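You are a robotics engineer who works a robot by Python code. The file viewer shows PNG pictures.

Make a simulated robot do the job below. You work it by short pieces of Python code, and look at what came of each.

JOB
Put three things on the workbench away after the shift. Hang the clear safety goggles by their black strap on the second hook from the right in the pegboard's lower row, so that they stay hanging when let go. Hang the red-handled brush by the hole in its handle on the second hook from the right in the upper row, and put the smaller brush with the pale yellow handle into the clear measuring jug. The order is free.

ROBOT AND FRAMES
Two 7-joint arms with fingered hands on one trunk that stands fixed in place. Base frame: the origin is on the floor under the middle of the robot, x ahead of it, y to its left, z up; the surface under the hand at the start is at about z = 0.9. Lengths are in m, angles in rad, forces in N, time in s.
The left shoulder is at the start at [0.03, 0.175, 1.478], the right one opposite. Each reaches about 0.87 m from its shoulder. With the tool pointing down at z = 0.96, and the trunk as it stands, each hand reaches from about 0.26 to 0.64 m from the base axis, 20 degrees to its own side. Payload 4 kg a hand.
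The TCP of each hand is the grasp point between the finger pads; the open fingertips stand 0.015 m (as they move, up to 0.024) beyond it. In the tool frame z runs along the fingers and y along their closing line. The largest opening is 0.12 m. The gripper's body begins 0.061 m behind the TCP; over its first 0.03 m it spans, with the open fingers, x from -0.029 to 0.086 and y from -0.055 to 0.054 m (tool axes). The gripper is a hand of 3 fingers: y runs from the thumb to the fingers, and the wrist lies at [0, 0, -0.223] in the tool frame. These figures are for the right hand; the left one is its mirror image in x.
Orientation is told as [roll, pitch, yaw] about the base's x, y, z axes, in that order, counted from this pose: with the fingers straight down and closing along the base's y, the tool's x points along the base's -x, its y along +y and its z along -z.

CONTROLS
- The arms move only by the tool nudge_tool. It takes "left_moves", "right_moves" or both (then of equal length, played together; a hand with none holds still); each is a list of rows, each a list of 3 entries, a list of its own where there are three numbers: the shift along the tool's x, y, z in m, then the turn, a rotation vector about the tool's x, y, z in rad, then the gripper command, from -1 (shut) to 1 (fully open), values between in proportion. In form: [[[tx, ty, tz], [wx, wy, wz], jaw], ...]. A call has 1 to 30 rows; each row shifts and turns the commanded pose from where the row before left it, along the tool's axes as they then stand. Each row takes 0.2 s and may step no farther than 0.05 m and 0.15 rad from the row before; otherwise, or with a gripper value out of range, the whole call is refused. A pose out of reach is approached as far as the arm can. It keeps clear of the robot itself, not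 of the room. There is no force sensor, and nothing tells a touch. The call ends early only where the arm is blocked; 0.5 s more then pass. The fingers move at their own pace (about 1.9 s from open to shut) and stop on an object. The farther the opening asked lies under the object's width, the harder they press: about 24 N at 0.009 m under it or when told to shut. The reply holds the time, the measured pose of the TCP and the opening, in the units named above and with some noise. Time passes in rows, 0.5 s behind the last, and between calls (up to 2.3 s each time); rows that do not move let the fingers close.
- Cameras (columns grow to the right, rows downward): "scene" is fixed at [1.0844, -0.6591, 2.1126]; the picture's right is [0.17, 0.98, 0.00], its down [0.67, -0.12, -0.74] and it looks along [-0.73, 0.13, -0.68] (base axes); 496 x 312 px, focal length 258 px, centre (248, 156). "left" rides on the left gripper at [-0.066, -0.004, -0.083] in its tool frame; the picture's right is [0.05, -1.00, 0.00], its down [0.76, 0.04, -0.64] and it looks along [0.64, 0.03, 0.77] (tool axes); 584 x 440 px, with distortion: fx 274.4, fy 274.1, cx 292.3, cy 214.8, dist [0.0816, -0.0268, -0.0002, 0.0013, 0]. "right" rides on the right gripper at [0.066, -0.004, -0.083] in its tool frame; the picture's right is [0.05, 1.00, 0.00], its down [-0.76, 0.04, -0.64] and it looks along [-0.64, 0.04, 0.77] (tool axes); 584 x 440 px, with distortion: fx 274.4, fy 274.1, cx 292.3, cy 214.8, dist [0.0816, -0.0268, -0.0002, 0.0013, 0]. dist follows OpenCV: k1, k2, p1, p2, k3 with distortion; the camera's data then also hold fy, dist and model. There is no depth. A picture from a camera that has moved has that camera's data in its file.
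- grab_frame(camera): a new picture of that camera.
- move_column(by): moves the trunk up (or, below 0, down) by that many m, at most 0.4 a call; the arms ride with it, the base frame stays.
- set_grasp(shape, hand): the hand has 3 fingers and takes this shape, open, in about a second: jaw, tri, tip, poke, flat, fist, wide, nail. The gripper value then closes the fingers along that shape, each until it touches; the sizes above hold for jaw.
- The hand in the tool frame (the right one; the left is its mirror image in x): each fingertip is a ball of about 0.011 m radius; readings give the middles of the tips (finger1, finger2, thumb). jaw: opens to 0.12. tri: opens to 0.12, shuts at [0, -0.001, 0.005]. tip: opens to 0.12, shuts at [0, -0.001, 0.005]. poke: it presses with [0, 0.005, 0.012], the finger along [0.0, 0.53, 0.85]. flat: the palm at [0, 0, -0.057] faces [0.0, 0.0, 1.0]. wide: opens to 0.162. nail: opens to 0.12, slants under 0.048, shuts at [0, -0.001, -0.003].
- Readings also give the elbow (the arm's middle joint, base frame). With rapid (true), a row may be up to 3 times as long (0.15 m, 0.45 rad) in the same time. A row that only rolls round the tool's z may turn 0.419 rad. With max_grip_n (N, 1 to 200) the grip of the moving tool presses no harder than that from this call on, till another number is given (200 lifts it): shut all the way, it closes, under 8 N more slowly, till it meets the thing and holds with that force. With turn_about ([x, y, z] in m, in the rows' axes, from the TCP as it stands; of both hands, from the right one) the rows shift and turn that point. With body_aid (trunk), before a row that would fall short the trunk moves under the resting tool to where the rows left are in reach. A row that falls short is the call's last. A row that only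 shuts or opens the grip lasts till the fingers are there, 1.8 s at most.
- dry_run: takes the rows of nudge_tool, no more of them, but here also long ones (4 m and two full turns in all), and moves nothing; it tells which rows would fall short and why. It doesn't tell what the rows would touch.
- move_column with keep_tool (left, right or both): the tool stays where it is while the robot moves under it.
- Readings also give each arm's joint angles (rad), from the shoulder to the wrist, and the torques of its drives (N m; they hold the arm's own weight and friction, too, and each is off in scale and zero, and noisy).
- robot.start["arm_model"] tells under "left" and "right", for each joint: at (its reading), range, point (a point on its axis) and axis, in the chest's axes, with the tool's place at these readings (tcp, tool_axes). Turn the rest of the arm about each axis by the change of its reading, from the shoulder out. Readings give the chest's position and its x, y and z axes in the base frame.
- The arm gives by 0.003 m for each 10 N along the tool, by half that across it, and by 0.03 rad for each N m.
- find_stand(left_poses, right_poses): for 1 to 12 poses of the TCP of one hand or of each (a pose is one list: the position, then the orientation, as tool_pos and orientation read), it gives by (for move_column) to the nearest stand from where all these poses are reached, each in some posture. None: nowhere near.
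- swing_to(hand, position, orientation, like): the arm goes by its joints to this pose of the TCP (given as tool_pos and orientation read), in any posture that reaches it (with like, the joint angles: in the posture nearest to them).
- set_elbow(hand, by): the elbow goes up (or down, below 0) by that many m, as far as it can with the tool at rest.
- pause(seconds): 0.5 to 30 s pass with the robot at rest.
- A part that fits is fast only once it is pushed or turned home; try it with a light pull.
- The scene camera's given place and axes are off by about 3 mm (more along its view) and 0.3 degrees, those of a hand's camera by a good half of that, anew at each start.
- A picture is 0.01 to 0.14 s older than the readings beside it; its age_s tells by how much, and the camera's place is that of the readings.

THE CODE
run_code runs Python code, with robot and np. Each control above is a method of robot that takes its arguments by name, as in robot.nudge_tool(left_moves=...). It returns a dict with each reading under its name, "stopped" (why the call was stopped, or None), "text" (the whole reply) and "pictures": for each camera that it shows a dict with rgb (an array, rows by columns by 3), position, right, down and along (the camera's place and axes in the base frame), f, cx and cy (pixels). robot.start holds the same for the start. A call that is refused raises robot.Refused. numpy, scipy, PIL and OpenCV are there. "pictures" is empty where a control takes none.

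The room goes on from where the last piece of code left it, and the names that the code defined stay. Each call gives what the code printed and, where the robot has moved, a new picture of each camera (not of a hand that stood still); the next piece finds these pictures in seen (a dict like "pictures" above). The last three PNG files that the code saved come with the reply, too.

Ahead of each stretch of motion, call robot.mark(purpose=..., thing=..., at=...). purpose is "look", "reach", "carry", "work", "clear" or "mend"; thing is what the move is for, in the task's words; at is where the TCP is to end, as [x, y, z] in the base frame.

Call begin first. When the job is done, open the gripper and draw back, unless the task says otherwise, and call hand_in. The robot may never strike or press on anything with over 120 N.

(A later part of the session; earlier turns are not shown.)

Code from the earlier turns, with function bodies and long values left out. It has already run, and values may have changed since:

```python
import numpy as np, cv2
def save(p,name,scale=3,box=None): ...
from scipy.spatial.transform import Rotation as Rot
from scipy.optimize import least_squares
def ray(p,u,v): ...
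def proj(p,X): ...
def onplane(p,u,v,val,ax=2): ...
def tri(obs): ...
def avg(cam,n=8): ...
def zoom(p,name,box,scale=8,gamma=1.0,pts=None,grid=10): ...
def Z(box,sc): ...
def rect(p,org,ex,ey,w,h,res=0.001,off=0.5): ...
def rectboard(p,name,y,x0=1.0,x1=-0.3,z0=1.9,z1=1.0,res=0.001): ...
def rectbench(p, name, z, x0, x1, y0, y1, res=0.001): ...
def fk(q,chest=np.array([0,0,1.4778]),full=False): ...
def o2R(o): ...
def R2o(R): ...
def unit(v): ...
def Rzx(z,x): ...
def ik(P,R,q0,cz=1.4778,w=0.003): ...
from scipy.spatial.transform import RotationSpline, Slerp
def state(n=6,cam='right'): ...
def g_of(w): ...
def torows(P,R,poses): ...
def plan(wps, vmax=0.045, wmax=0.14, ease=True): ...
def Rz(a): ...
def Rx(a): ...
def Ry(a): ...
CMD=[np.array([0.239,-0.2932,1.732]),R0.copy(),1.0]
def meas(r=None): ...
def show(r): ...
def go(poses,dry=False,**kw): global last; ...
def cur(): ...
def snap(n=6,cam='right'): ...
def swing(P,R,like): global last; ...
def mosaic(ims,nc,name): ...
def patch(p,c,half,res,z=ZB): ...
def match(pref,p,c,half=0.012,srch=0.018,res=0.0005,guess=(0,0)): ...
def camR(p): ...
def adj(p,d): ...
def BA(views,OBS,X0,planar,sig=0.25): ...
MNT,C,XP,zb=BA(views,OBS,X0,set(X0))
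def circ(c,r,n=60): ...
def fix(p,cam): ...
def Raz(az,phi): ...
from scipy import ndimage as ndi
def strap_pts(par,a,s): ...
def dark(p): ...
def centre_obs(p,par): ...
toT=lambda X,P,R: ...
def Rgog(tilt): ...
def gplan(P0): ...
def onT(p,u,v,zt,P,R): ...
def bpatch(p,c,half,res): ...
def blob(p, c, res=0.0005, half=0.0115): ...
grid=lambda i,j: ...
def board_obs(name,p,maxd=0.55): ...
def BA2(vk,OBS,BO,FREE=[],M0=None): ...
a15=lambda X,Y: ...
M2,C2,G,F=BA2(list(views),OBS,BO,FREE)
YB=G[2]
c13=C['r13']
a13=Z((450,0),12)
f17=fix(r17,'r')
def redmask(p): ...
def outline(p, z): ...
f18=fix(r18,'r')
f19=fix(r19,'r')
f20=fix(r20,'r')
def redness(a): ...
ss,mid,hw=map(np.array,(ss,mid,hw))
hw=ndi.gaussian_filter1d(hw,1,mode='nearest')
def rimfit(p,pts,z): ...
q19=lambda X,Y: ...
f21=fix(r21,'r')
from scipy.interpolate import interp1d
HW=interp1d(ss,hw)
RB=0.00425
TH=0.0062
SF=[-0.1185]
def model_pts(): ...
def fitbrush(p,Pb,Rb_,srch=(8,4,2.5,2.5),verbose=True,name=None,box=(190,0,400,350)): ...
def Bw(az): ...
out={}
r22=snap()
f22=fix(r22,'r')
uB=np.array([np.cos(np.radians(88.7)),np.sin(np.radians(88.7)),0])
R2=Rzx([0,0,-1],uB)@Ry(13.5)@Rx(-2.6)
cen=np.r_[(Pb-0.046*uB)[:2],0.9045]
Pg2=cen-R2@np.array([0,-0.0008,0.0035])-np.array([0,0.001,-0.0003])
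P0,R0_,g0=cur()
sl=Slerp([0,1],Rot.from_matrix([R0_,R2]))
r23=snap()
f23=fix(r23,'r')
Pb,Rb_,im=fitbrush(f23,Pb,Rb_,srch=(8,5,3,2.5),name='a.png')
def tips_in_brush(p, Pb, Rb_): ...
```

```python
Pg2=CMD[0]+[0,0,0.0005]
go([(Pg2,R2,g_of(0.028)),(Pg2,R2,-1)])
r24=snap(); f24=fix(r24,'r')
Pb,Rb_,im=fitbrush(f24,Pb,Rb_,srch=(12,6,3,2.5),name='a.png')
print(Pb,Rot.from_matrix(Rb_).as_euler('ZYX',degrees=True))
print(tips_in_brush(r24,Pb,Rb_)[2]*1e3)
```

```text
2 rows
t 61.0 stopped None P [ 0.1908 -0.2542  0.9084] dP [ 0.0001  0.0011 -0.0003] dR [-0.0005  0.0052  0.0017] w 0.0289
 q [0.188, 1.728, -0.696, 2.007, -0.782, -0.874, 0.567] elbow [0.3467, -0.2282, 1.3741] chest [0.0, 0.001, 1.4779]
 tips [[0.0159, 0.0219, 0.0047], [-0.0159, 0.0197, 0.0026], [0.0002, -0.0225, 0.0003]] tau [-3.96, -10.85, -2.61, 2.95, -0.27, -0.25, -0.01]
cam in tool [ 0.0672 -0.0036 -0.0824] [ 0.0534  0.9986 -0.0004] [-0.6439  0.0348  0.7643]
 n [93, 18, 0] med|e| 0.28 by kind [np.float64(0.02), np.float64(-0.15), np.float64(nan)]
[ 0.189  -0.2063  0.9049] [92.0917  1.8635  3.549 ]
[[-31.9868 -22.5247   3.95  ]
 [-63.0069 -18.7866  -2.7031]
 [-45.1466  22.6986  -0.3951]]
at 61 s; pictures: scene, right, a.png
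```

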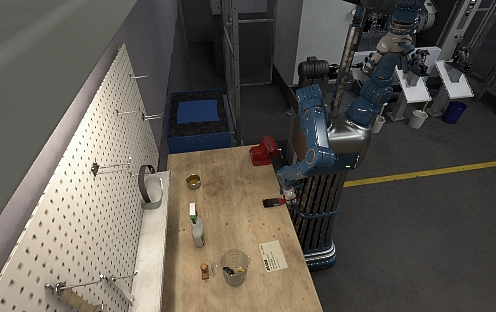

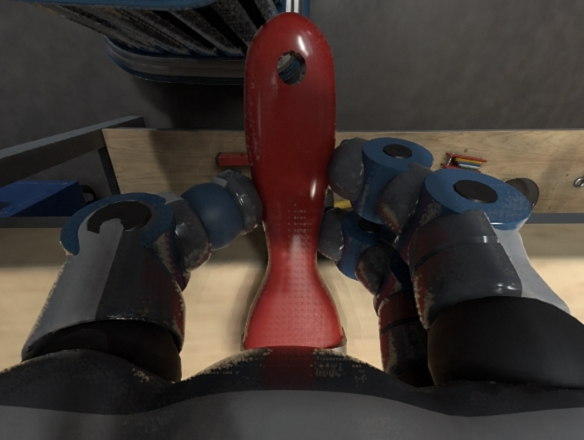

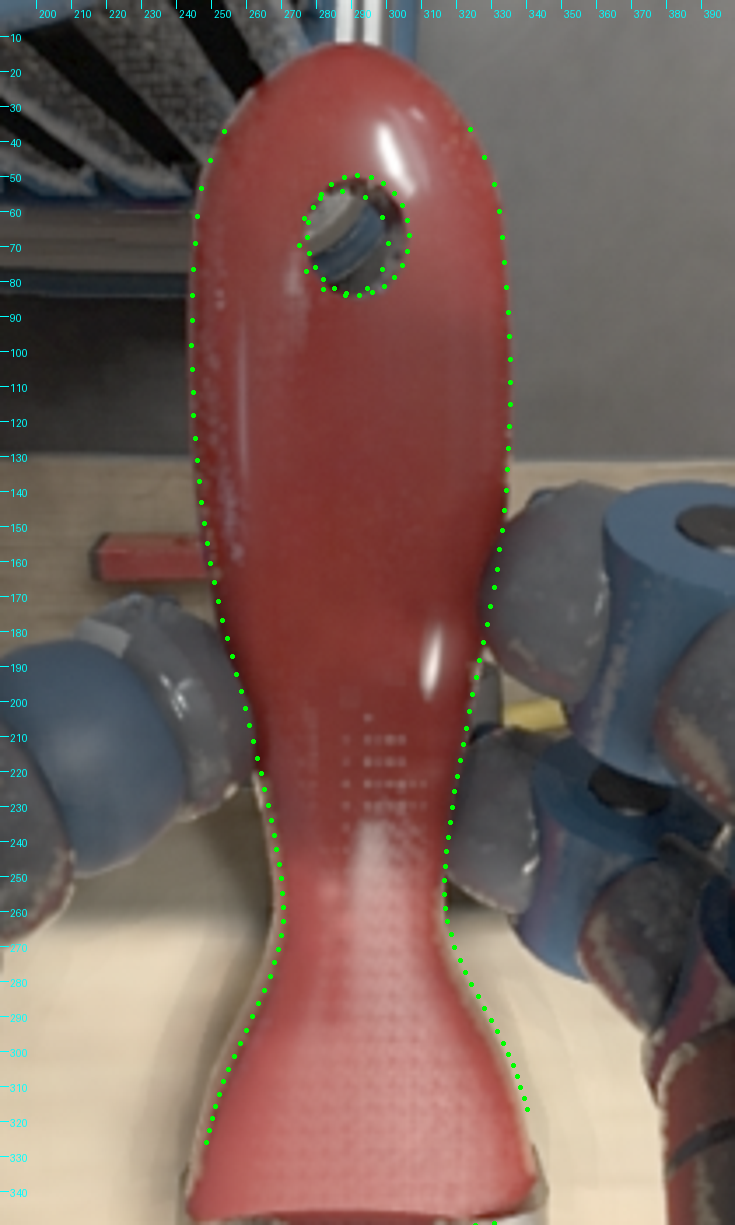

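```python
def ingrip(p,guess,name=None,srch=(6,4,2.5,2.5)):
    # brush pose in the tool frame, from the hand picture alone
    q=dict(p);Cn=Rot.from_matrix(np.stack([unit([0.0540,0.9985,0.0002]),np.cross(unit([-0.6425,0.0345,0.7655]),unit([0.0540,0.9985,0.0002])),unit([-0.6425,0.0345,0.7655])],1)).as_matrix()
    q['position']=np.array([0.0661,-0.0032,-0.0826]);q['right'],q['down'],q['along']=Cn.T
    o=fitbrush(fix(q,'r'),*guess,srch=srch,name=name)
    print(' in tool: hole',o[0]*1e3,'angles',Rot.from_matrix(o[1]@np.diag([1,-1,-1.])).as_euler('ZYX',degrees=True)); return o[0],o[1]
Pt,Rt,_=tips_in_brush(r24,Pb,Rb_); IG=(Rt.T@(Pb-Pt),Rt.T@Rb_); IG=ingrip(r24,IG)
robot.mark(purpose='carry',thing='red-handled brush',at=[0.258,-0.92,1.58])
P0=CMD[0].copy()
go([(P0+np.array(d),R2,-1) for d in ((0,0,0.004),(0,-0.001,0.011),(0,-0.008,0.02),(0.001,-0.022,0.03),(0.002,-0.042,0.04),(0.003,-0.06,0.048))])
r25=snap(); IG=ingrip(r25,IG,name='a.png')
```

```text
n [93, 18, 0] med|e| 0.28 by kind [np.float64(0.03), np.float64(-0.15), np.float64(nan)]
 in tool: hole [44.7199 -3.0849 14.2366] angles [ -4.1559 -15.0777   6.7618]
6 rows
t 62.7 stopped None P [ 0.1933 -0.316   0.9545] dP [-0.0004 -0.0007 -0.0022] dR [0.0005 0.0052 0.0017] w 0.028
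 q [0.257, 1.576, -0.822, 2.054, -1.004, -0.895, 0.616] elbow [0.3447, -0.2681, 1.4187] chest [-0.0009, 0.0004, 1.4795]
 tips [[0.0159, 0.0219, 0.0047], [-0.0159, 0.0197, 0.0026], [0.0002, -0.0225, 0.0003]] tau [-4.24, -11.69, -3.67, 2.8, -0.19, -0.15, 0.03]
cam in tool [ 0.0681 -0.0037 -0.0831] [0.0518 0.9987 0.0005] [-0.6443  0.0331  0.764 ]
 n [96, 18, 0] med|e| 0.47 by kind [np.float64(0.08), np.float64(-0.96), np.float64(nan)]
 in tool: hole [44.622  -3.2357 14.3452] angles [ -4.1154 -14.3947   8.4584]
at 63 s; pictures: scene, right, a.png
```

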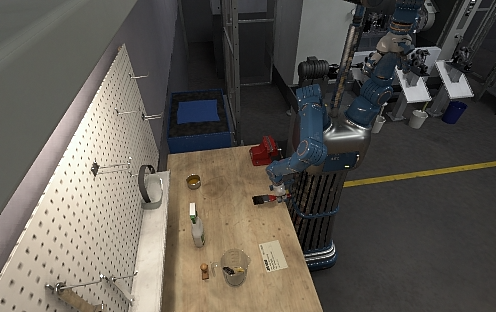

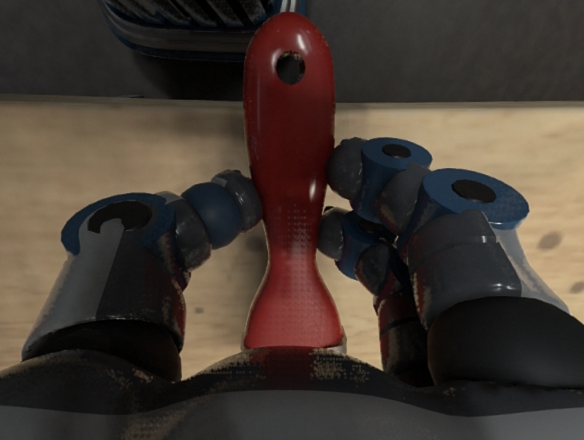

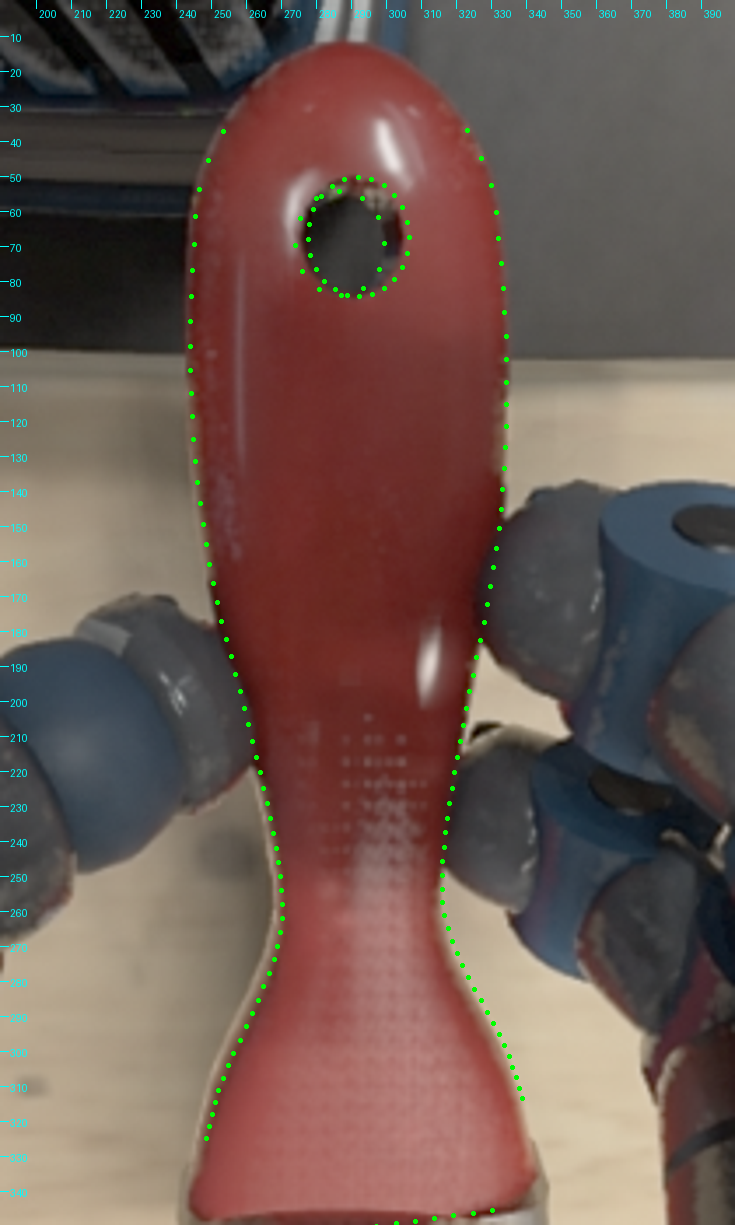

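```python
def mkIG(h,zyx): return (np.array(h)*1e-3,Rot.from_euler('ZYX',zyx,degrees=True).as_matrix()@np.diag([1,-1,-1.]))
IGp=mkIG([44.7,-3.0,14.2],[-3.3,-14.8,3.0])
HT=np.array([0.2583,-0.8921,1.6429]);HK=np.array([0.2583,-0.9014,1.6230]);HB=np.array([0.2583,-0.973,1.622])
def Rbrush(th,psi=0,lat=0):
    # th: bore axis above the horizontal; psi: swing about the bore (bristles toward -x for psi>0); lat: bore leaning to -x
    t=np.radians(th);Zb=np.array([0,np.cos(t),np.sin(t)]);Xb=np.array([0,-np.sin(t),np.cos(t)])
    R=np.stack([Xb,np.cross(Zb,Xb),Zb],1)
    return R@Rx(lat)@Rz(psi)
def tool_for(hole,Rbw,ig=None):
    ig=ig or IGp;R=Rbw@ig[1].T;return np.array(hole)-R@ig[0],R
SH=np.array([0.0297,-0.175,1.4785])
dT=unit(HT-HK);print(np.degrees(np.arctan2(dT[2],dT[1])))
print(Rbrush(60,20),Rbrush(60,0,5))
for nm_,hole in (('above',HT+dT*0.012),('entry',HT+dT*0.006),('in',HT-dT*0.006),('bend',HK)):
    for th in (65,60,55,50):
        print(nm_,th,[round(np.linalg.norm(tool_for(hole,Rbrush(th,ps))[0]-0.223*tool_for(hole,Rbrush(th,ps))[1][:,2]-SH),3) for ps in (-20,-10,0,10,20,30)])
```

```text
64.95159069476333
[[ 0.342   0.9397  0.    ]
 [-0.8138  0.2962  0.5   ]
 [ 0.4698 -0.171   0.866 ]] [[ 0.      0.9962 -0.0872]
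 [-0.866   0.0436  0.4981]
 [ 0.5     0.0755  0.8627]]
above 65 [np.float64(0.687), np.float64(0.675), np.float64(0.665), np.float64(0.658), np.float64(0.655), np.float64(0.655)]
above 60 [np.float64(0.669), np.float64(0.657), np.float64(0.647), np.float64(0.64), np.float64(0.636), np.float64(0.637)]
above 55 [np.float64(0.652), np.float64(0.639), np.float64(0.629), np.float64(0.622), np.float64(0.619), np.float64(0.619)]
above 50 [np.float64(0.636), np.float64(0.623), np.float64(0.613), np.float64(0.606), np.float64(0.602), np.float64(0.602)]
entry 65 [np.float64(0.687), np.float64(0.674), np.float64(0.664), np.float64(0.657), np.float64(0.654), np.float64(0.655)]
entry 60 [np.float64(0.669), np.float64(0.656), np.float64(0.646), np.float64(0.639), np.float64(0.636), np.float64(0.636)]
entry 55 [np.float64(0.652), np.float64(0.639), np.float64(0.629), np.float64(0.622), np.float64(0.618), np.float64(0.618)]
entry 50 [np.float64(0.636), np.float64(0.623), np.float64(0.613), np.float64(0.605), np.float64(0.602), np.float64(0.602)]
in 65 [np.float64(0.685), np.float64(0.673), np.float64(0.663), np.float64(0.656), np.float64(0.653), np.float64(0.654)]
in 60 [np.float64(0.668), np.float64(0.655), np.float64(0.645), np.float64(0.638), np.float64(0.635), np.float64(0.635)]
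in 55 [np.float64(0.651), np.float64(0.638), np.float64(0.628), np.float64(0.621), np.float64(0.617), np.float64(0.618)]
in 50 [np.float64(0.635), np.float64(0.622), np.float64(0.612), np.float64(0.605), np.float64(0.601), np.float64(0.601)]
bend 65 [np.float64(0.684), np.float64(0.672), np.float64(0.662), np.float64(0.655), np.float64(0.652), np.float64(0.652)]
bend 60 [np.float64(0.667), np.float64(0.654), np.float64(0.644), np.float64(0.637), np.float64(0.634), np.float64(0.634)]
bend 55 [np.float64(0.65), np.float64(0.637), np.float64(0.627), np.float64(0.62), np.float64(0.617), np.float64(0.617)]
bend 50 [np.float64(0.635), np.float64(0.622), np.float64(0.612), np.float64(0.604), np.float64(0.601), np.float64(0.601)]
at 63 s; pictures: none, as the robot has not moved
```

```python
keys=[('entry',HT+dT*0.01,58,15),('in',HK+dT*0.008,55,15),('bend',HK,32,12),('past',HK+[0,-0.008,0],8,8),('end',HK+[0,-0.03,0],2,0)]
for q0 in ([1.0,0.9,-0.5,0.4,0.5,1.2,1.5],[0.9,1.1,-1.5,0.4,1.5,1.2,1.5],[0.9,1.1,-1.5,0.4,-1.6,-1.2,-1.5],[0.9,1.3,-2.2,0.4,-0.9,-1.2,-1.5]):
    q=np.array(q0,float);print()
    for nm_,hole,th,ps in keys:
        P,R=tool_for(hole,Rbrush(th,ps));q,e=ik(P,R,q,cz=1.4785);print(nm_,q.round(2),round(e,4),fk(q,full=True)[2][3])
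Rth=Rbrush(58,15)
Pview,Rview=tool_for(HT+Rth[:,2]*0.028+np.array([-0.032,0.0,0]),Rth); print(Pview,Rview)
def yawpath(sign):
    a0=88.7; a1=np.degrees(np.arctan2(Rview[1,0],Rview[0,0]))
    tot=(a1-a0)%360 if sign>0 else -((a0-a1)%360)
    base=Rz(-tot)@Rview; sl=Slerp([0,1],Rot.from_matrix([R2,base]))
    Ps=[CMD[0],np.array([0.215,-0.44,1.13]),np.array([0.225,-0.58,1.36]),np.array([0.22,-0.73,1.56]),Pview]
    ss_=[0,0.25,0.55,0.85,1]
    return [(P,Rz(tot*s)@sl([s]).as_matrix()[0],-1) for P,s in zip(Ps,ss_)]
thr=[(*tool_for(hole,Rbrush(th,ps)),-1) for _,hole,th,ps in keys]
for sg in (1,-1):
    p=plan(yawpath(sg)); print(sg,len(p)); go(p[1::2][:23]+[p[-1]]+thr,dry=True)
```

```text
entry [ 0.71  0.52 -0.87  0.64  0.14  0.97  1.67] 0.0002 [ 0.1524 -0.4042  1.6889]
in [ 0.66  0.51 -0.9   0.79  0.1   0.79  1.69] 0.0 [ 0.1572 -0.3967  1.6941]
bend [ 0.32  0.65 -1.36  1.26  0.19  0.08  1.85] 0.0001 [ 0.2147 -0.3573  1.6892]
past [ 0.42  1.   -1.54  1.28  0.66 -0.36  1.89] 0.0001 [ 0.2712 -0.3745  1.5963]
end [ 0.56  1.09 -1.54  1.06  1.07 -0.37  1.71] 0.0001 [ 0.2617 -0.403   1.5574]

entry [ 0.63  0.82 -1.92  0.64  1.25  1.17  1.39] 0.0001 [ 0.1986 -0.4115  1.6443]
in [ 0.57  0.87 -1.92  0.79  1.28  1.04  1.31] 0.0 [ 0.2196 -0.403   1.6332]
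bend [ 0.38  1.09 -1.99  1.25  1.76  0.52  0.92] 0.0001 [ 0.2852 -0.3617  1.5874]
past [ 0.63  1.53 -2.34  1.28  2.52  0.34  0.91] 0.0001 [ 0.2816 -0.3921  1.4391]
end [ 0.69  1.47 -2.25  1.06  2.56  0.08  0.97] 0.0 [ 0.2657 -0.4109  1.4502]

entry [ 0.63  0.82 -1.93  0.64 -1.88 -1.18 -1.76] 0.0001 [ 0.1989 -0.4118  1.6435]
in [ 0.57  0.88 -1.93  0.79 -1.85 -1.05 -1.84] 0.0 [ 0.22   -0.4034  1.632 ]
bend [ 0.39  1.1  -2.    1.25 -1.37 -0.54 -2.22] 0.0001 [ 0.2859 -0.3624  1.5845]
past [ 0.64  1.53 -2.35  1.28 -0.63 -0.34 -2.22] 0.0001 [ 0.2814 -0.3923  1.4386]
end [ 0.69  1.47 -2.25  1.06 -0.59 -0.08 -2.16] 0.0 [ 0.2657 -0.4109  1.4502]

entry [ 0.81  1.   -2.55  0.64 -1.15 -1.42 -1.74] 0.0001 [ 0.1967 -0.4375  1.6017]
in [ 0.78  1.1  -2.55  0.79 -1.13 -1.36 -1.81] 0.0 [ 0.2165 -0.4366  1.5716]
bend [ 0.68  1.43 -2.57  1.26 -0.95 -0.97 -1.95] 0.0001 [ 0.27   -0.4081  1.4746]
past [ 0.75  1.63 -2.57  1.28 -0.73 -0.44 -1.89] 0.0 [ 0.2599 -0.4066  1.4043]
end [ 0.71  1.5  -2.31  1.06 -0.84 -0.11 -1.85] 0.0001 [ 0.2621 -0.4133  1.4415]
[ 0.2139 -0.8377  1.6446] [[ 0.2072 -0.9782  0.0172]
 [-0.6638 -0.1535 -0.732 ]
 [ 0.7186  0.1402 -0.6811]]
1 26
19 rows: every row is in reach
right fingertips at the last pose, as now bent (base frame): [[0.235, -0.927, 1.591], [0.238, -0.933, 1.561], [0.28, -0.93, 1.577]]
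-1 23
17 rows: right hand would fall short: row 16, 17 (row 16: joint 5, 7 at its end (1 is at the shoulder); short by 0.007 m and 0.122 rad; another posture of the arm reaches the last pose; with body_aid the robot looks for a place from which the rows are in reach)
right fingertips at the last pose, as now bent (base frame): [[0.235, -0.927, 1.591], [0.238, -0.933, 1.561], [0.28, -0.93, 1.577]]
at 63 s; pictures: scene
```

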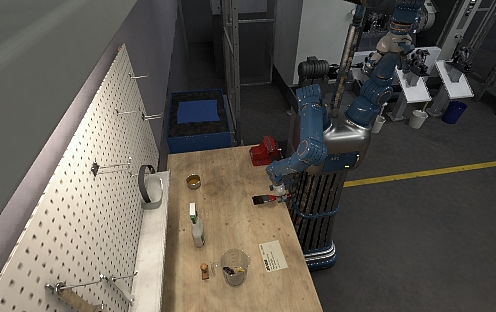

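```python
p=plan(yawpath(1),vmax=0.04,wmax=0.135)
BP=np.array([[-0.214,0.027,0],[-0.214,-0.027,0],[0.014,0,0],[-0.12,0.026,0],[-0.12,-0.026,0]])
def boxd(X,a,b): return np.linalg.norm(X-np.clip(X,a,b),axis=1).min()
d=[]
for P,R,_ in p:
    X=P+(IGp[0]+BP@IGp[1].T)@R.T
    d.append([boxd(X,[0.30,-0.81,0.9],[0.42,-0.76,1.175]),boxd(X,[0.5,-0.74,0.9],[0.63,-0.55,1.06]),boxd(X,[0.28,-0.98,1.25],[0.45,-0.88,1.44]),boxd(X,[0.255,-0.98,1.62],[0.261,-0.89,1.645]),X[:,2].min()])
print(len(p),np.min(d,0))
o=go(p,dry=True)
if 'every row is in reach' in o['text'] and np.min(d,0)[:3].min()>0.08:
    go(p); r26=snap(8); IG=ingrip(r26,IGp,name='a.png'); save(r26,'b.png',2.5)
```

```text
27 [0.1889 0.151  0.1863 0.036  0.969 ]
27 rows: every row is in reach
right fingertips at the last pose, as now bent (base frame): [[0.196, -0.855, 1.656], [0.192, -0.833, 1.634], [0.236, -0.835, 1.64]]
27 rows
t 68.7 stopped None P [ 0.2151 -0.8365  1.6434] dP [ 0.0012  0.0012 -0.0012] dR [-0.0047  0.0043 -0.0051] w 0.0267
 q [0.499, 0.63, -1.606, 0.789, -2.327, -1.019, -1.778] elbow [0.1861, -0.3834, 1.6899] chest [-0.0001, 0.0009, 1.4773]
 tips [[0.0144, 0.0206, 0.0042], [-0.0147, 0.0186, 0.0028], [0.0002, -0.0225, 0.0003]] tau [-2.33, -13.89, -4.37, -4.28, 0.02, 0.97, 0.04]
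cam in tool [ 0.065  -0.0039 -0.0828] [ 0.0553  0.9985 -0.0009] [-0.6422  0.0363  0.7657]
 n [110, 13, 0] med|e| 0.22 by kind [np.float64(0.06), np.float64(0.14), np.float64(nan)]
 in tool: hole [44.0268 -3.2125 15.286 ] angles [ -2.7564 -14.5926   5.8278]
at 69 s; pictures: scene, right, a.png, b.png
```

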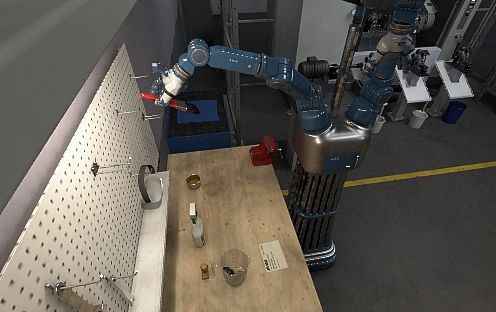

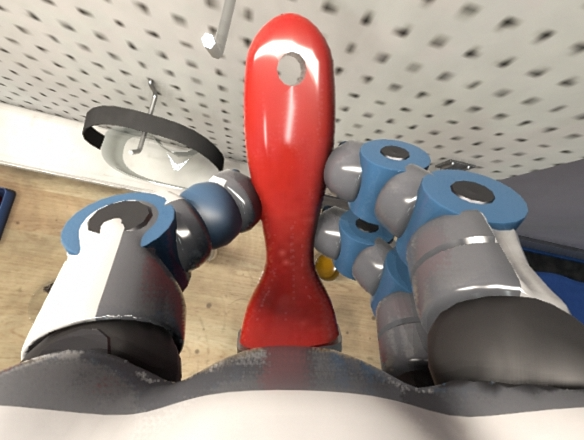

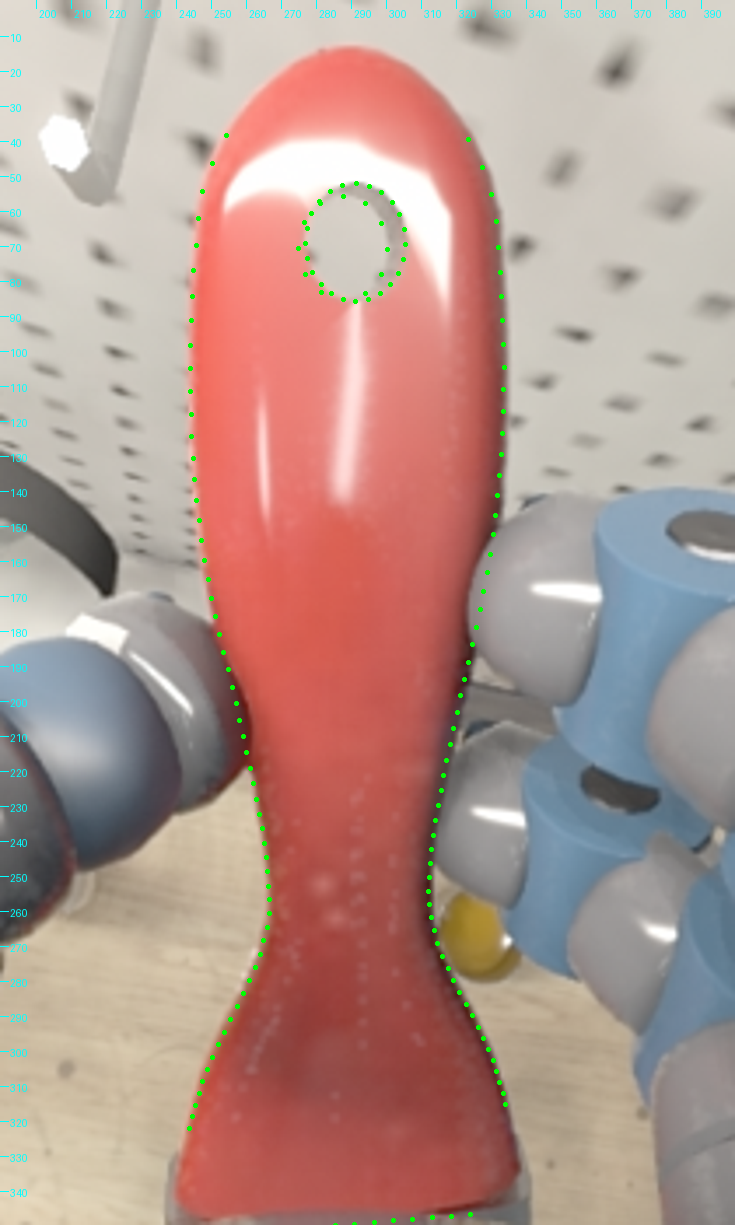

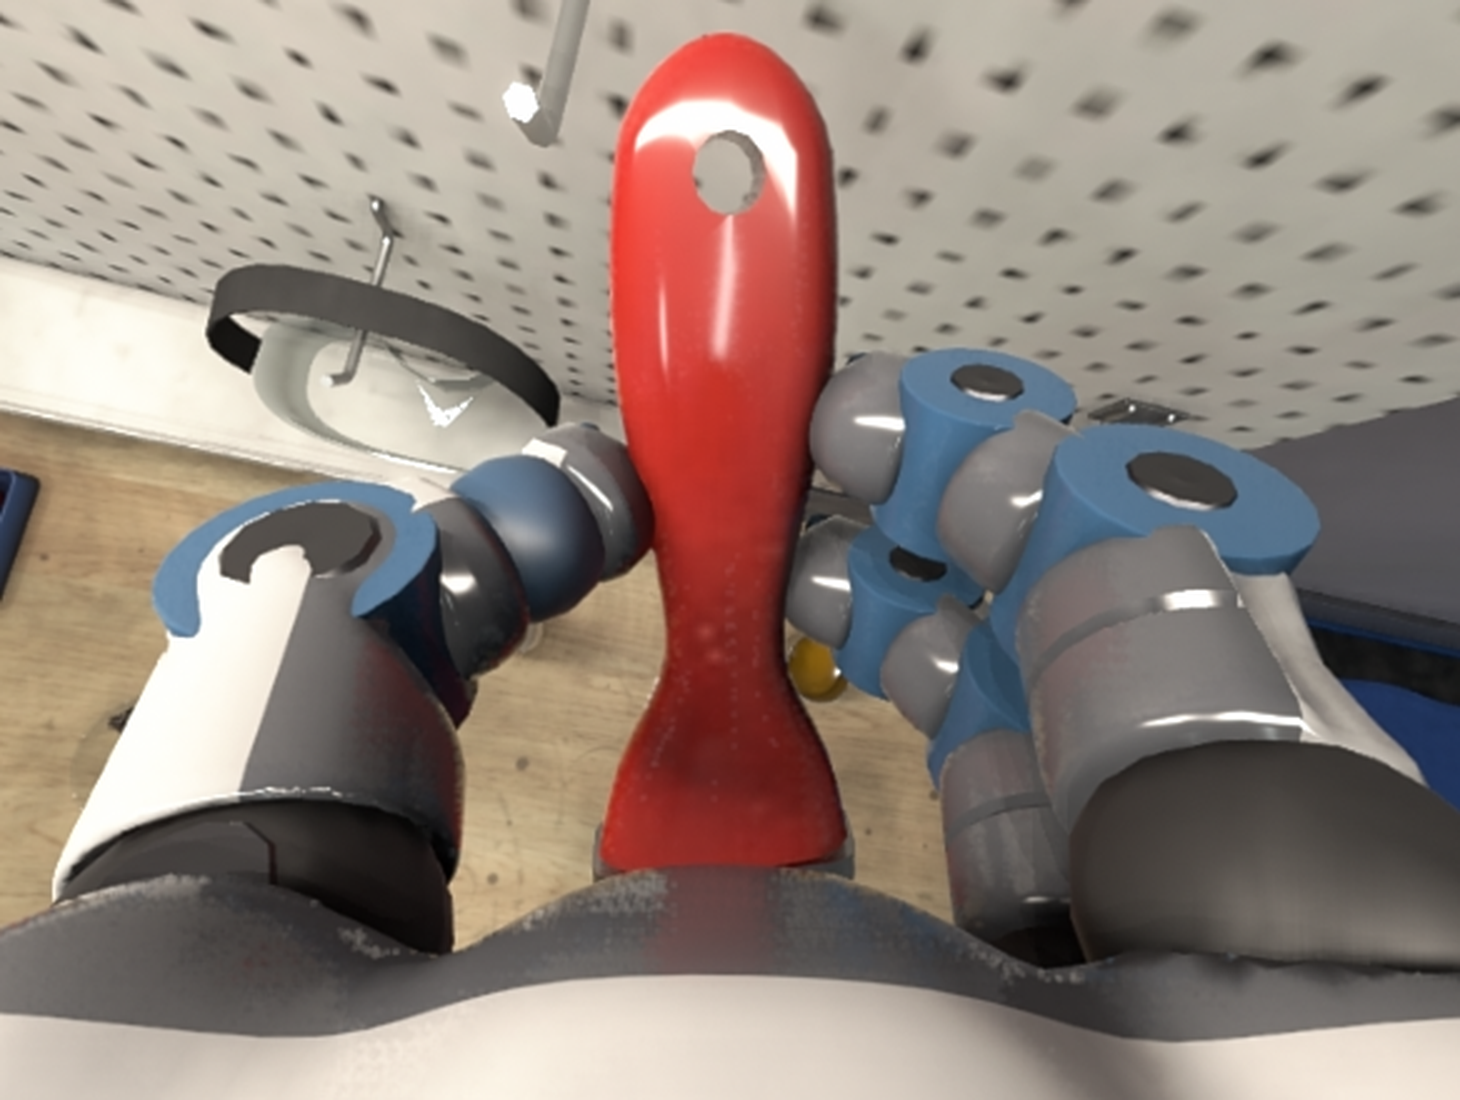

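```python
grid=lambda i,j:np.array([G[1]+G[4]*i,G[3]+G[4]*j])
def board_obs2(p,mincos=0.36):
    out=[];red=redness(p['rgb'])
    for i in range(-13,24):
        for j in range(-14,5):
            c=grid(i,j);X=np.array([c[0],YB,c[1]]);d=X-p['position']
            if d@p['along']<0.03 or abs(d[1])/np.linalg.norm(d)<mincos: continue
            u,v=proj(p,X)
            if not(3<u<580 and 3<v<340): continue
            b=blob(p,c)
            if b is None or np.linalg.norm(b-c)>0.007: continue
            b=blob(p,b)
            if b is not None: out.append((c,proj(p,[b[0],YB,b[1]])))
    return out
def pnp(raw,extra=[]):
    p=fix(raw,'r')
    for it in range(2):
        ob=board_obs2(p);cs_=np.array([o[0] for o in ob]);p0=fix(raw,'r')
        d=np.array([camR(p0).T@ray(p0,*o[1])[1] for o in ob])
        def f(x):
            q=adj(p0,x);D=d@camR(q).T;o=q['position'];H=o+D*((YB-o[1])/D[:,1])[:,None]
            r=[((H[:,[0,2]]-cs_)/0.0008).ravel(),x/([.001]*3+[.0015]*3)]
            for X,uv,sg in extra: r.append((proj(q,X)-uv)/sg)
            return np.concatenate(r)
        s=least_squares(f,np.zeros(6),loss='soft_l1',f_scale=2,x_scale=0.001);p=adj(p0,s.x)
    print(' pnp n',len(ob),'rms',np.sqrt(np.mean(s.fun**2)).round(2),'shift',(p['position']-p0['position'])*1e3,'rot',s.x[3:]*1e3,'sd',np.sqrt(np.diag(np.linalg.inv(s.jac.T@s.jac)))[:3]*1e3)
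    return p
c26=pnp(r26)
mosaic([zoom(r26,None,(190,0,250,70),12,gamma=1.6,pts=proj(c26,[HT,HK,HK+[0,-0.015,0]])-.5),zoom(r26,None,(265,40,315,100),14,gamma=1.3)],2,'a.png')
zoom(r26,'b.png',(110,70,180,165),10,gamma=1.3,pts=proj(c26,[(F['tA']+F['tB'])/2,[0.360,-0.9015,1.4195],[0.36,-0.972,1.4188]])-.5)
```

```text
pnp n 84 rms 0.24 shift [-0.4054 -0.0311  0.5392] rot [ 0.2941 -1.0563  0.3606] sd [0.3432 0.2485 0.1816]
at 69 s; pictures: a.png, b.png
```

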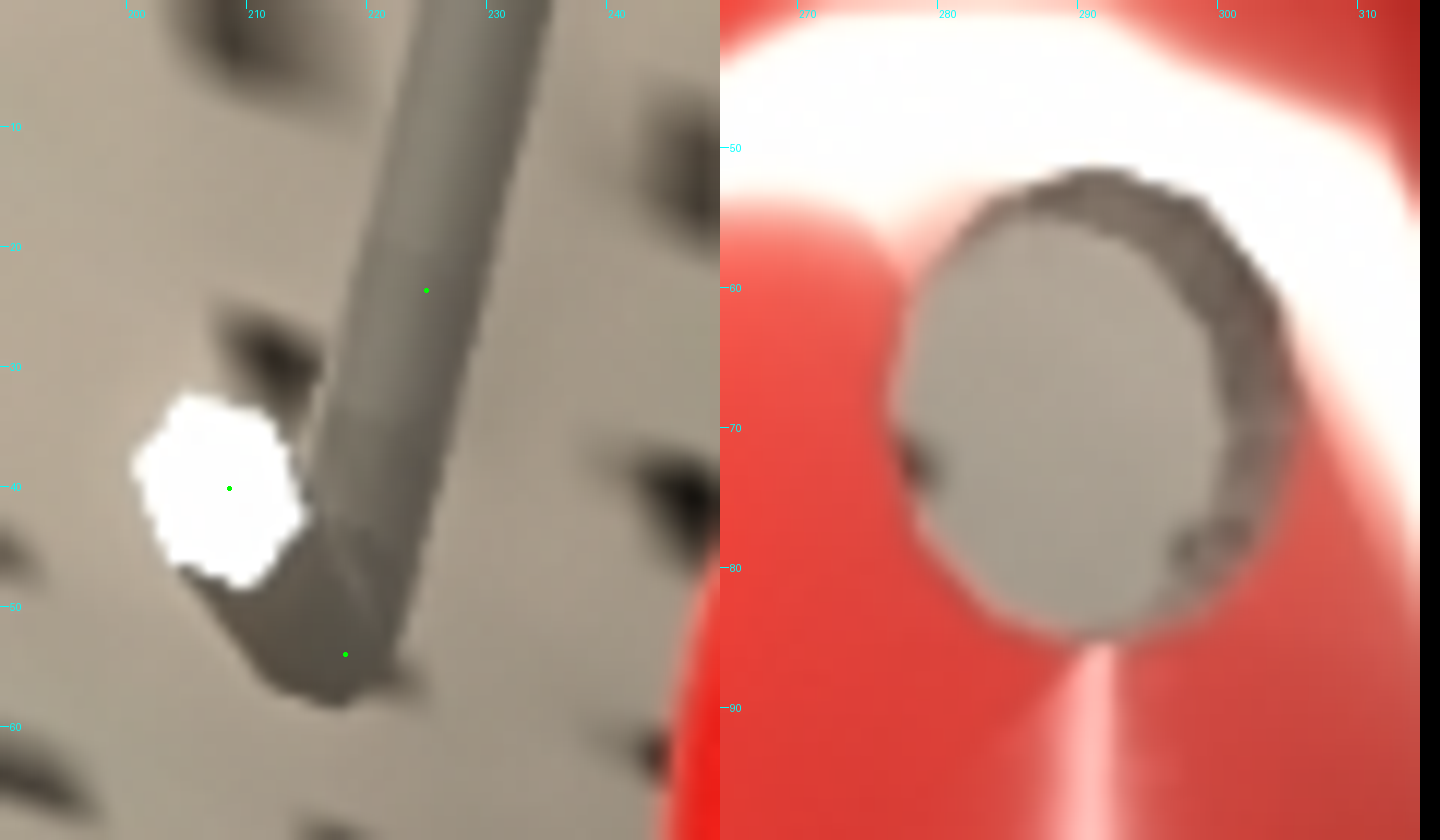

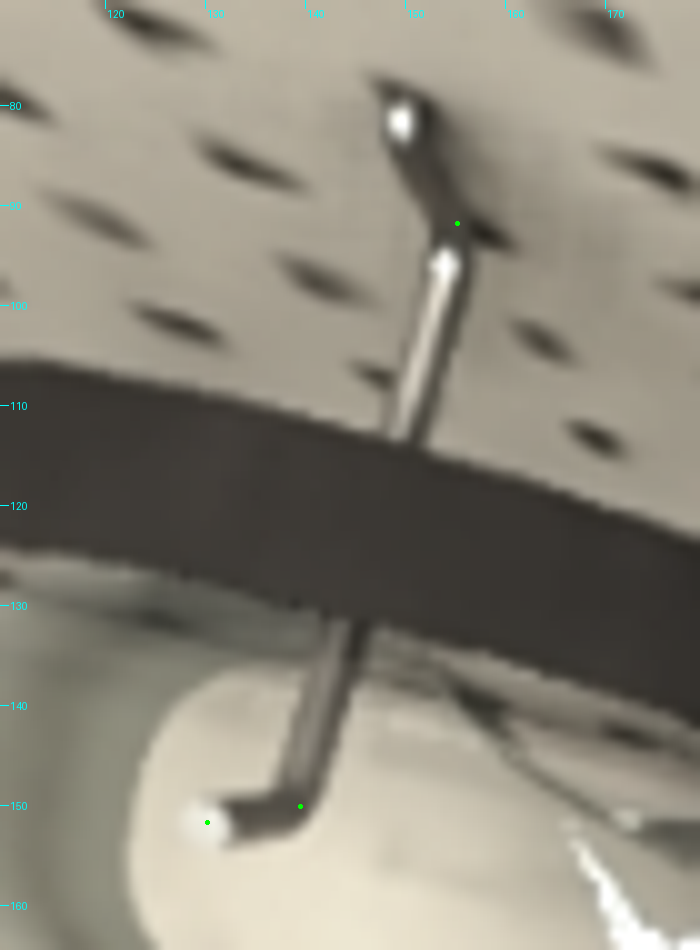

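```python
h26=Z((190,0),12)
T_,e=tri([(c26,*h26(218,491)),(c13,*a13(1303,303))]);print('tip',T_,e)
# centre lines from the two edges in each picture
def onx(p,pts,x): return np.array([onplane(p,u,v,x,0) for u,v in pts])
X0_=T_[0]
print('r13 shaft',onx(c13,[a13(400,393),a13(600,417),a13(760,434)],X0_))
print('r13 tip  ',onx(c13,[a13(950,410),a13(1100,364),a13(1250,316)],X0_))
for z in (1.6225,): print('c26 shaft',np.array([onplane(c26,*h26(*t),z) for t in ((487,0),(440,210),(390,420))]))
print('c26 tipsec',onx(c26,[h26(275,575),h26(310,625)],X0_))
# lower hook, tip section: centre line from r15 and r16
c15,c16,c14=C['r15'],C['r16'],C['r14']
def line_from(obs):
    N=[];d_=[]
    for p_,a,b in obs:
        n=np.cross(ray(p_,*a)[1],ray(p_,*b)[1]);N.append(unit(n))
    N.append(np.array([1,0,0.]));return np.linalg.svd(np.array(N))[2][-1]
print('lower tip dir',line_from([(c15,a15(1440,455),a15(1720,358))]),line_from([(c13,a13(950,410),a13(1250,316))]))
```

```text
tip [ 0.2585 -0.892   1.6427] [array([0.33, 0.23]), array([ 0.08, -0.22])]
r13 shaft [[ 0.2585 -0.9407  1.6227]
 [ 0.2585 -0.9209  1.6233]
 [ 0.2585 -0.9073  1.6239]]
r13 tip   [[ 0.2585 -0.8985  1.6286]
 [ 0.2585 -0.8956  1.6347]
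 [ 0.2585 -0.8931  1.6407]]
c26 shaft [[ 0.2586 -0.929   1.6225]
 [ 0.2586 -0.9201  1.6225]
 [ 0.2587 -0.9113  1.6225]]
c26 tipsec [[ 0.2585 -0.8957  1.6344]
 [ 0.2585 -0.8985  1.6282]]
lower tip dir [0.     0.4624 0.8867] [0.     0.4109 0.9117]
at 69 s; pictures: none, as the robot has not moved
```

```python
from scipy.optimize import minimize
HT=np.array([0.2585,-0.8920,1.6427]);HK=np.array([0.2585,-0.9011,1.6230]);HB=np.array([0.2585,-0.973,1.622]);dT=unit(HT-HK);dS=unit(HK-HB)
LT=np.linalg.norm(HT-HK)
def wire(sg): return HK+(dT*sg if sg>0 else dS*sg)
WP=np.array([wire(s) for s in np.arange(-0.04,LT+1e-6,0.0001)])[:,1:]
def clear2d(c,th,t=0.0118,D=0.0085,r=0.0025):
    Zb=np.array([np.cos(th),np.sin(th)]);Xb=np.array([-np.sin(th),np.cos(th)])
    X=(WP-c)@Xb;Zz=abs((WP-c)@Zb)-t/2
    near=np.linalg.norm(WP-c,axis=1)<0.015
    o=[]
    for sg in (1,-1):
        dx=D/2-sg*X
        o.append(np.where(Zz>0,np.hypot(np.clip(dx,0,None),Zz),dx)[near].min()-r)
    return o
PATH=[]
for sg in np.r_[0.020,0.016,0.012,0.009,0.007,0.0055,0.004,0.003,0.002,0.001,0,-0.001,-0.002,-0.003,-0.004,-0.0055,-0.007,-0.010,-0.015]:
    best=None
    for th in np.radians(np.arange(0,58.1,1.0)):
        Xb=np.array([-np.sin(th),np.cos(th)]);w=wire(sg)[1:];off=0
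        for it in range(3):
            a,b=clear2d(w+off*Xb,th);off+=(b-a)/2
        m=min(clear2d(w+off*Xb,th))
        if best is None or m>best[0]+1e-6: best=(m,th,off,w+off*Xb)
    PATH.append((sg,np.degrees(best[1]),best[3]));print('%.1f th %.0f off %.2f clear %.2f'%(sg*1e3,np.degrees(best[1]),best[2]*1e3,best[0]*1e3),(best[3]-HK[1:])*1e3)
```

```text
20.0 th 58 off -0.28 clear 1.26 [ 8.6256 18.0074]
16.0 th 58 off -0.03 clear 1.01 [ 6.7346 14.5096]
12.0 th 58 off 0.00 clear 0.98 [ 5.0322 10.8939]
9.0 th 58 off -0.00 clear 0.98 [3.7742 8.1704]
7.0 th 58 off 0.00 clear 0.98 [2.9355 6.3548]
5.5 th 53 off 0.11 clear 0.47 [2.216  5.0612]
4.0 th 47 off 0.42 clear 0.08 [1.3709 3.9171]
3.0 th 43 off 0.73 clear -0.12 [0.7584 3.2592]
2.0 th 40 off 1.14 clear -0.25 [0.1044 2.6908]
1.0 th 36 off 1.56 clear -0.30 [-0.5004  2.1737]
0.0 th 33 off 2.06 clear -0.31 [-1.1199  1.7246]
-1.0 th 30 off 1.56 clear -0.30 [-1.7821  1.341 ]
-2.0 th 26 off 1.14 clear -0.25 [-2.5008  0.9993]
-3.0 th 23 off 0.73 clear -0.12 [-3.2859  0.6325]
-4.0 th 19 off 0.42 clear 0.08 [-4.1362  0.3409]
-5.5 th 13 off 0.11 clear 0.47 [-5.525   0.0343]
-7.0 th 7 off 0.03 clear 1.05 [-7.0033 -0.0653]
-10.0 th 1 off 0.00 clear 1.73 [-9.999  -0.1391]
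-15.0 th 1 off -0.00 clear 1.73 [-14.9985  -0.2086]
at 69 s; pictures: none, as the robot has not moved
```

```python
Cn=Rot.from_matrix(np.stack([unit([0.0540,0.9985,0.0002]),np.cross(unit([-0.6425,0.0345,0.7655]),unit([0.0540,0.9985,0.0002])),unit([-0.6425,0.0345,0.7655])],1)).as_matrix()
def toolcam():
    q=dict(r26);q['position']=np.array([0.0661,-0.0032,-0.0826]);q['right'],q['down'],q['along']=Cn.T;return fix(q,'r')
TC=toolcam()
def real_tool(c):
    Rt=camR(c)@camR(TC).T;return c['position']-Rt@TC['position'],Rt
def report(c,ig):
    Pt,Rt=real_tool(c);hole=Pt+Rt@ig[0];Rw=Rt@ig[1];Zb=Rw[:,2]
    print(' tool real-cmd',(Pt-CMD[0])*1e3,Rot.from_matrix(Rt@CMD[1].T).as_rotvec()*1e3)
    print(' hole-K',(hole-HK)*1e3,'th %.1f lat %.1f'%(np.degrees(np.arctan2(Zb[2],Zb[1])),np.degrees(np.arcsin(-Zb[0]))),'psi %.1f'%np.degrees(np.arcsin(Rw[0,0])),'tip in brush',Rw.T@(HT-hole)*1e3,'bend in brush',Rw.T@(HK-hole)*1e3)
    return Pt,Rt,hole,Rw
def cmd_for(hole,Rbw,ig,Pt,Rt):
    P,R=tool_for(hole,Rbw,ig); return CMD[0]+(P-Pt),R@Rt.T@CMD[1]
Pt,Rt,hole,Rw=report(c26,IG)
Rth=Rbrush(58,15)
P1,R1=cmd_for(HT+Rth[:,2]*(TH+0.009),Rth,IG,Pt,Rt)
print(P1-CMD[0],np.linalg.norm(P1-0.223*R1[:,2]-SH))
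mid=(CMD[0]*0.35+P1*0.65+Rth[:,2]*0.003,R1,-1)
p=plan([cur(),mid,(P1,R1,-1)],vmax=0.008,wmax=0.03)
o=go(p,dry=True)
if 'every row is in reach' in o['text']:
    go(p); r27=snap(8); IG=ingrip(r27,IG); c27=pnp(r27); Pt,Rt,hole,Rw=report(c27,IG)
    zoom(r27,'a.png',(255,0,335,105),11,gamma=1.2,pts=proj(c27,[HT,HK,HK+[0,-0.03,0]])-.5)
    sx=fix(avg('scene',6),'s'); zoom(sx,'b.png',(110,70,200,130),12)
```

```text
tool real-cmd [ 1.2416  1.977  -1.4182] [-5.3476  4.8772 -5.0915]
 hole-K [-30.9728  25.5473  41.1264] th 58.2 lat 2.5 psi 14.4 tip in brush [ 10.0057  28.1471 -28.2231] bend in brush [  7.2062  27.8806 -49.7403]
[ 0.0307 -0.0083 -0.0081] 0.6333692429372778
6 rows: every row is in reach
right fingertips at the last pose, as now bent (base frame): [[0.228, -0.862, 1.648], [0.223, -0.841, 1.627], [0.267, -0.844, 1.631]]
6 rows
t 70.9 stopped None P [ 0.2452 -0.8469  1.6361] dP [ 0.0007 -0.001  -0.0004] dR [-0.0055  0.0008 -0.0005] w 0.0265
 q [0.611, 0.707, -1.588, 0.588, -2.323, -1.098, -1.656] elbow [0.1851, -0.4056, 1.6618] chest [-0.0007, -0.0003, 1.4772]
 tips [[0.0144, 0.0206, 0.0042], [-0.0147, 0.0186, 0.0028], [0.0002, -0.0225, 0.0003]] tau [-3.01, -16.8, -3.95, -3.51, -0.13, 0.97, -0.01]
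cam in tool [ 0.0647 -0.0039 -0.083 ] [ 0.0552  0.9985 -0.0003] [-0.6443  0.0359  0.7639]
 n [110, 9, 0] med|e| 0.2 by kind [np.float64(-0.01), np.float64(-0.06), np.float64(nan)]
 in tool: hole [43.8561 -3.2679 16.4675] angles [ -2.5913 -16.1959   5.4233]
 pnp n 75 rms 0.25 shift [-0.3425  0.3377  0.1963] rot [ 1.0441 -0.5511  0.3674] sd [0.337  0.2631 0.1888]
 tool real-cmd [ 0.5594  0.8468 -1.0452] [-4.2977  1.7094 -0.6706]
 hole-K [-0.594  15.3031 32.027 ] th 59.5 lat -0.5 psi 14.8 tip in brush [ -0.7003   0.9165 -13.7643] bend in brush [ -2.7403   1.639  -35.3564]
at 71 s; pictures: scene, right, a.png, b.png
```

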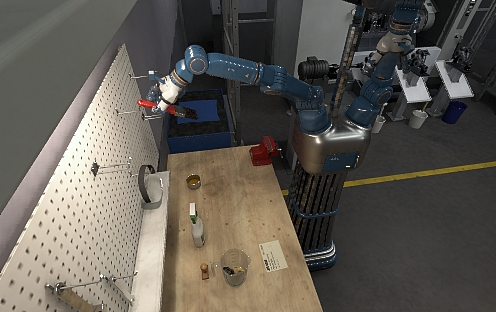

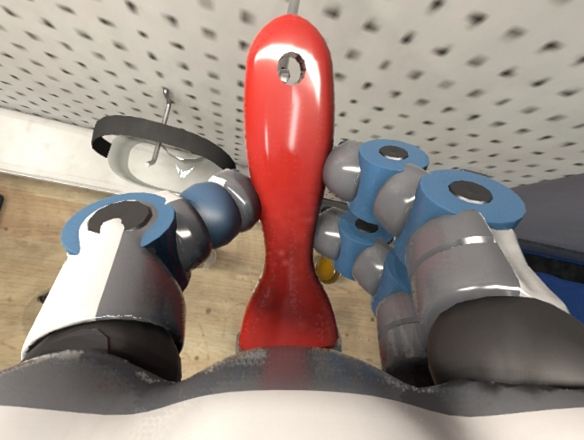

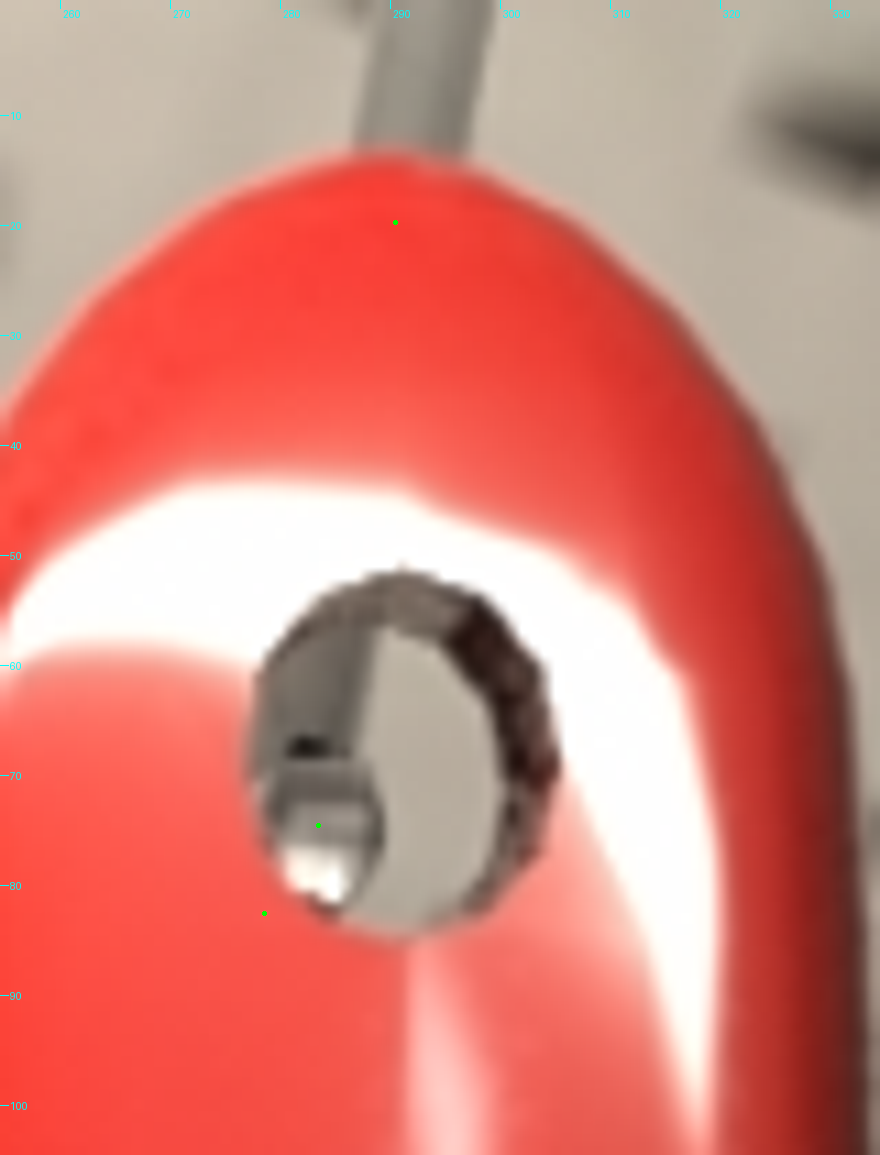

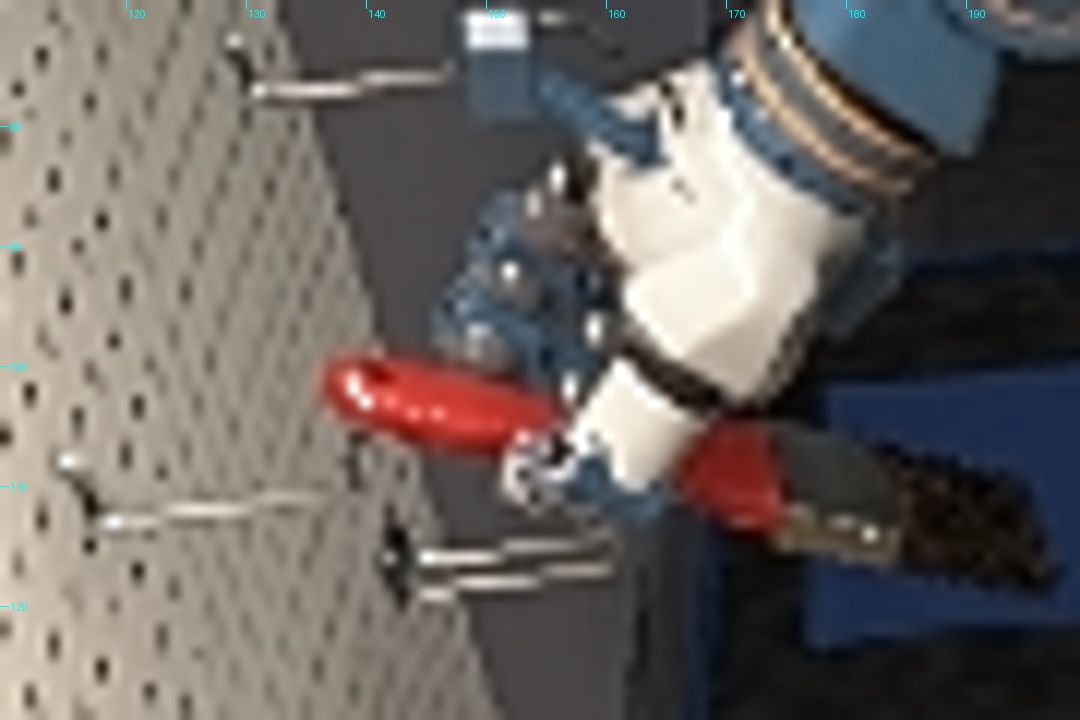

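```python
def ingrip2(p,guess,zfix=0.0148):
    h_,R_=ingrip(p,guess)
    # keep the bore's picture place, but hold its depth at the value measured before (glare biases the outline's width)
    top=h_+R_[:,2]*TH;o=TC['position'];k=1+(zfix-h_[2])/(top[2]-o[2])
    top2=o+(top-o)*k
    return top2-R_[:,2]*TH,R_
IG=ingrip2(r26,IG); IG=(IG[0],mkIG([0,0,0],[-2.7,-14.8,5.6])[1]); print(IG[0]*1e3)
a=np.radians(np.arange(0,360,30));RIM=np.r_[np.c_[RB*np.cos(a),RB*np.sin(a),TH+0*a],np.c_[RB*np.cos(a),RB*np.sin(a),-TH+0*a]]
def look(name='a.png',scene=True):
    global rN,cN,Pt,Rt,hole,Rw
    rN=snap(8);cN=pnp(rN);Pt,Rt,hole,Rw=report(cN,IG)
    a_=zoom(rN,None,(245,0,335,105),9,gamma=1.2,pts=np.r_[proj(cN,[HT,HK]),proj(TC,IG[0]+RIM@IG[1].T)]-.5)
    sx=fix(avg('scene',6),'s'); b_=zoom(sx,None,(110,75,190,150),12.6)
    mosaic([a_,b_],2,name)
Pt,Rt,hole,Rw=report(c27,IG)
Rth=Rbrush(58.5,15)
tg=[cmd_for(HT+dT*s,Rth,IG,Pt,Rt) for s in (0.012,0.009,0.006,0.003,0.0005,-0.001)]
go([(P,R,-1) for P,R in tg]); look()
```

```text
n [110, 13, 0] med|e| 0.23 by kind [np.float64(0.05), np.float64(0.13), np.float64(nan)]
 in tool: hole [44.0224 -3.2091 15.3217] angles [ -2.7469 -14.5711   5.7618]
[44.1393 -3.2128 14.8   ]
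 tool real-cmd [ 0.5594  0.8468 -1.0452] [-4.2977  1.7094 -0.6706]
 hole-K [-0.542 16.338 33.365] th 58.2 lat 0.0 psi 15.0 tip in brush [ -0.8728   0.7884 -15.4282] bend in brush [ -3.429    1.4648 -36.9668]
6 rows
t 72.4 stopped None P [ 0.245  -0.8523  1.6221] dP [-0.0001  0.0012 -0.    ] dR [-0.0017 -0.0007  0.0005] w 0.0265
 q [0.644, 0.728, -1.567, 0.579, -2.307, -1.086, -1.655] elbow [0.1854, -0.4114, 1.6566] chest [-0.0006, -0.0004, 1.4772]
 tips [[0.0144, 0.0206, 0.0042], [-0.0147, 0.0186, 0.0028], [0.0002, -0.0225, 0.0003]] tau [-3.43, -17.29, -4.39, -3.13, -0.25, 1.09, -0.06]
cam in tool [ 0.0656 -0.0037 -0.0818] [ 0.0553  0.9985 -0.0007] [-0.644   0.0361  0.7642]
 pnp n 65 rms 0.28 shift [-0.3458 -0.2812 -0.3411] rot [ 1.3817 -1.0095  1.0289] sd [0.3524 0.2828 0.2034]
 tool real-cmd [-0.1296  0.8057 -1.2907] [-1.3065 -0.2106 -0.2478]
 hole-K [-0.7123  8.583  18.4524] th 58.7 lat 0.1 psi 15.0 tip in brush [0.3846 0.6371 1.3331] bend in brush [ -2.0118   1.236  -20.2261]
at 72 s; pictures: scene, right
```

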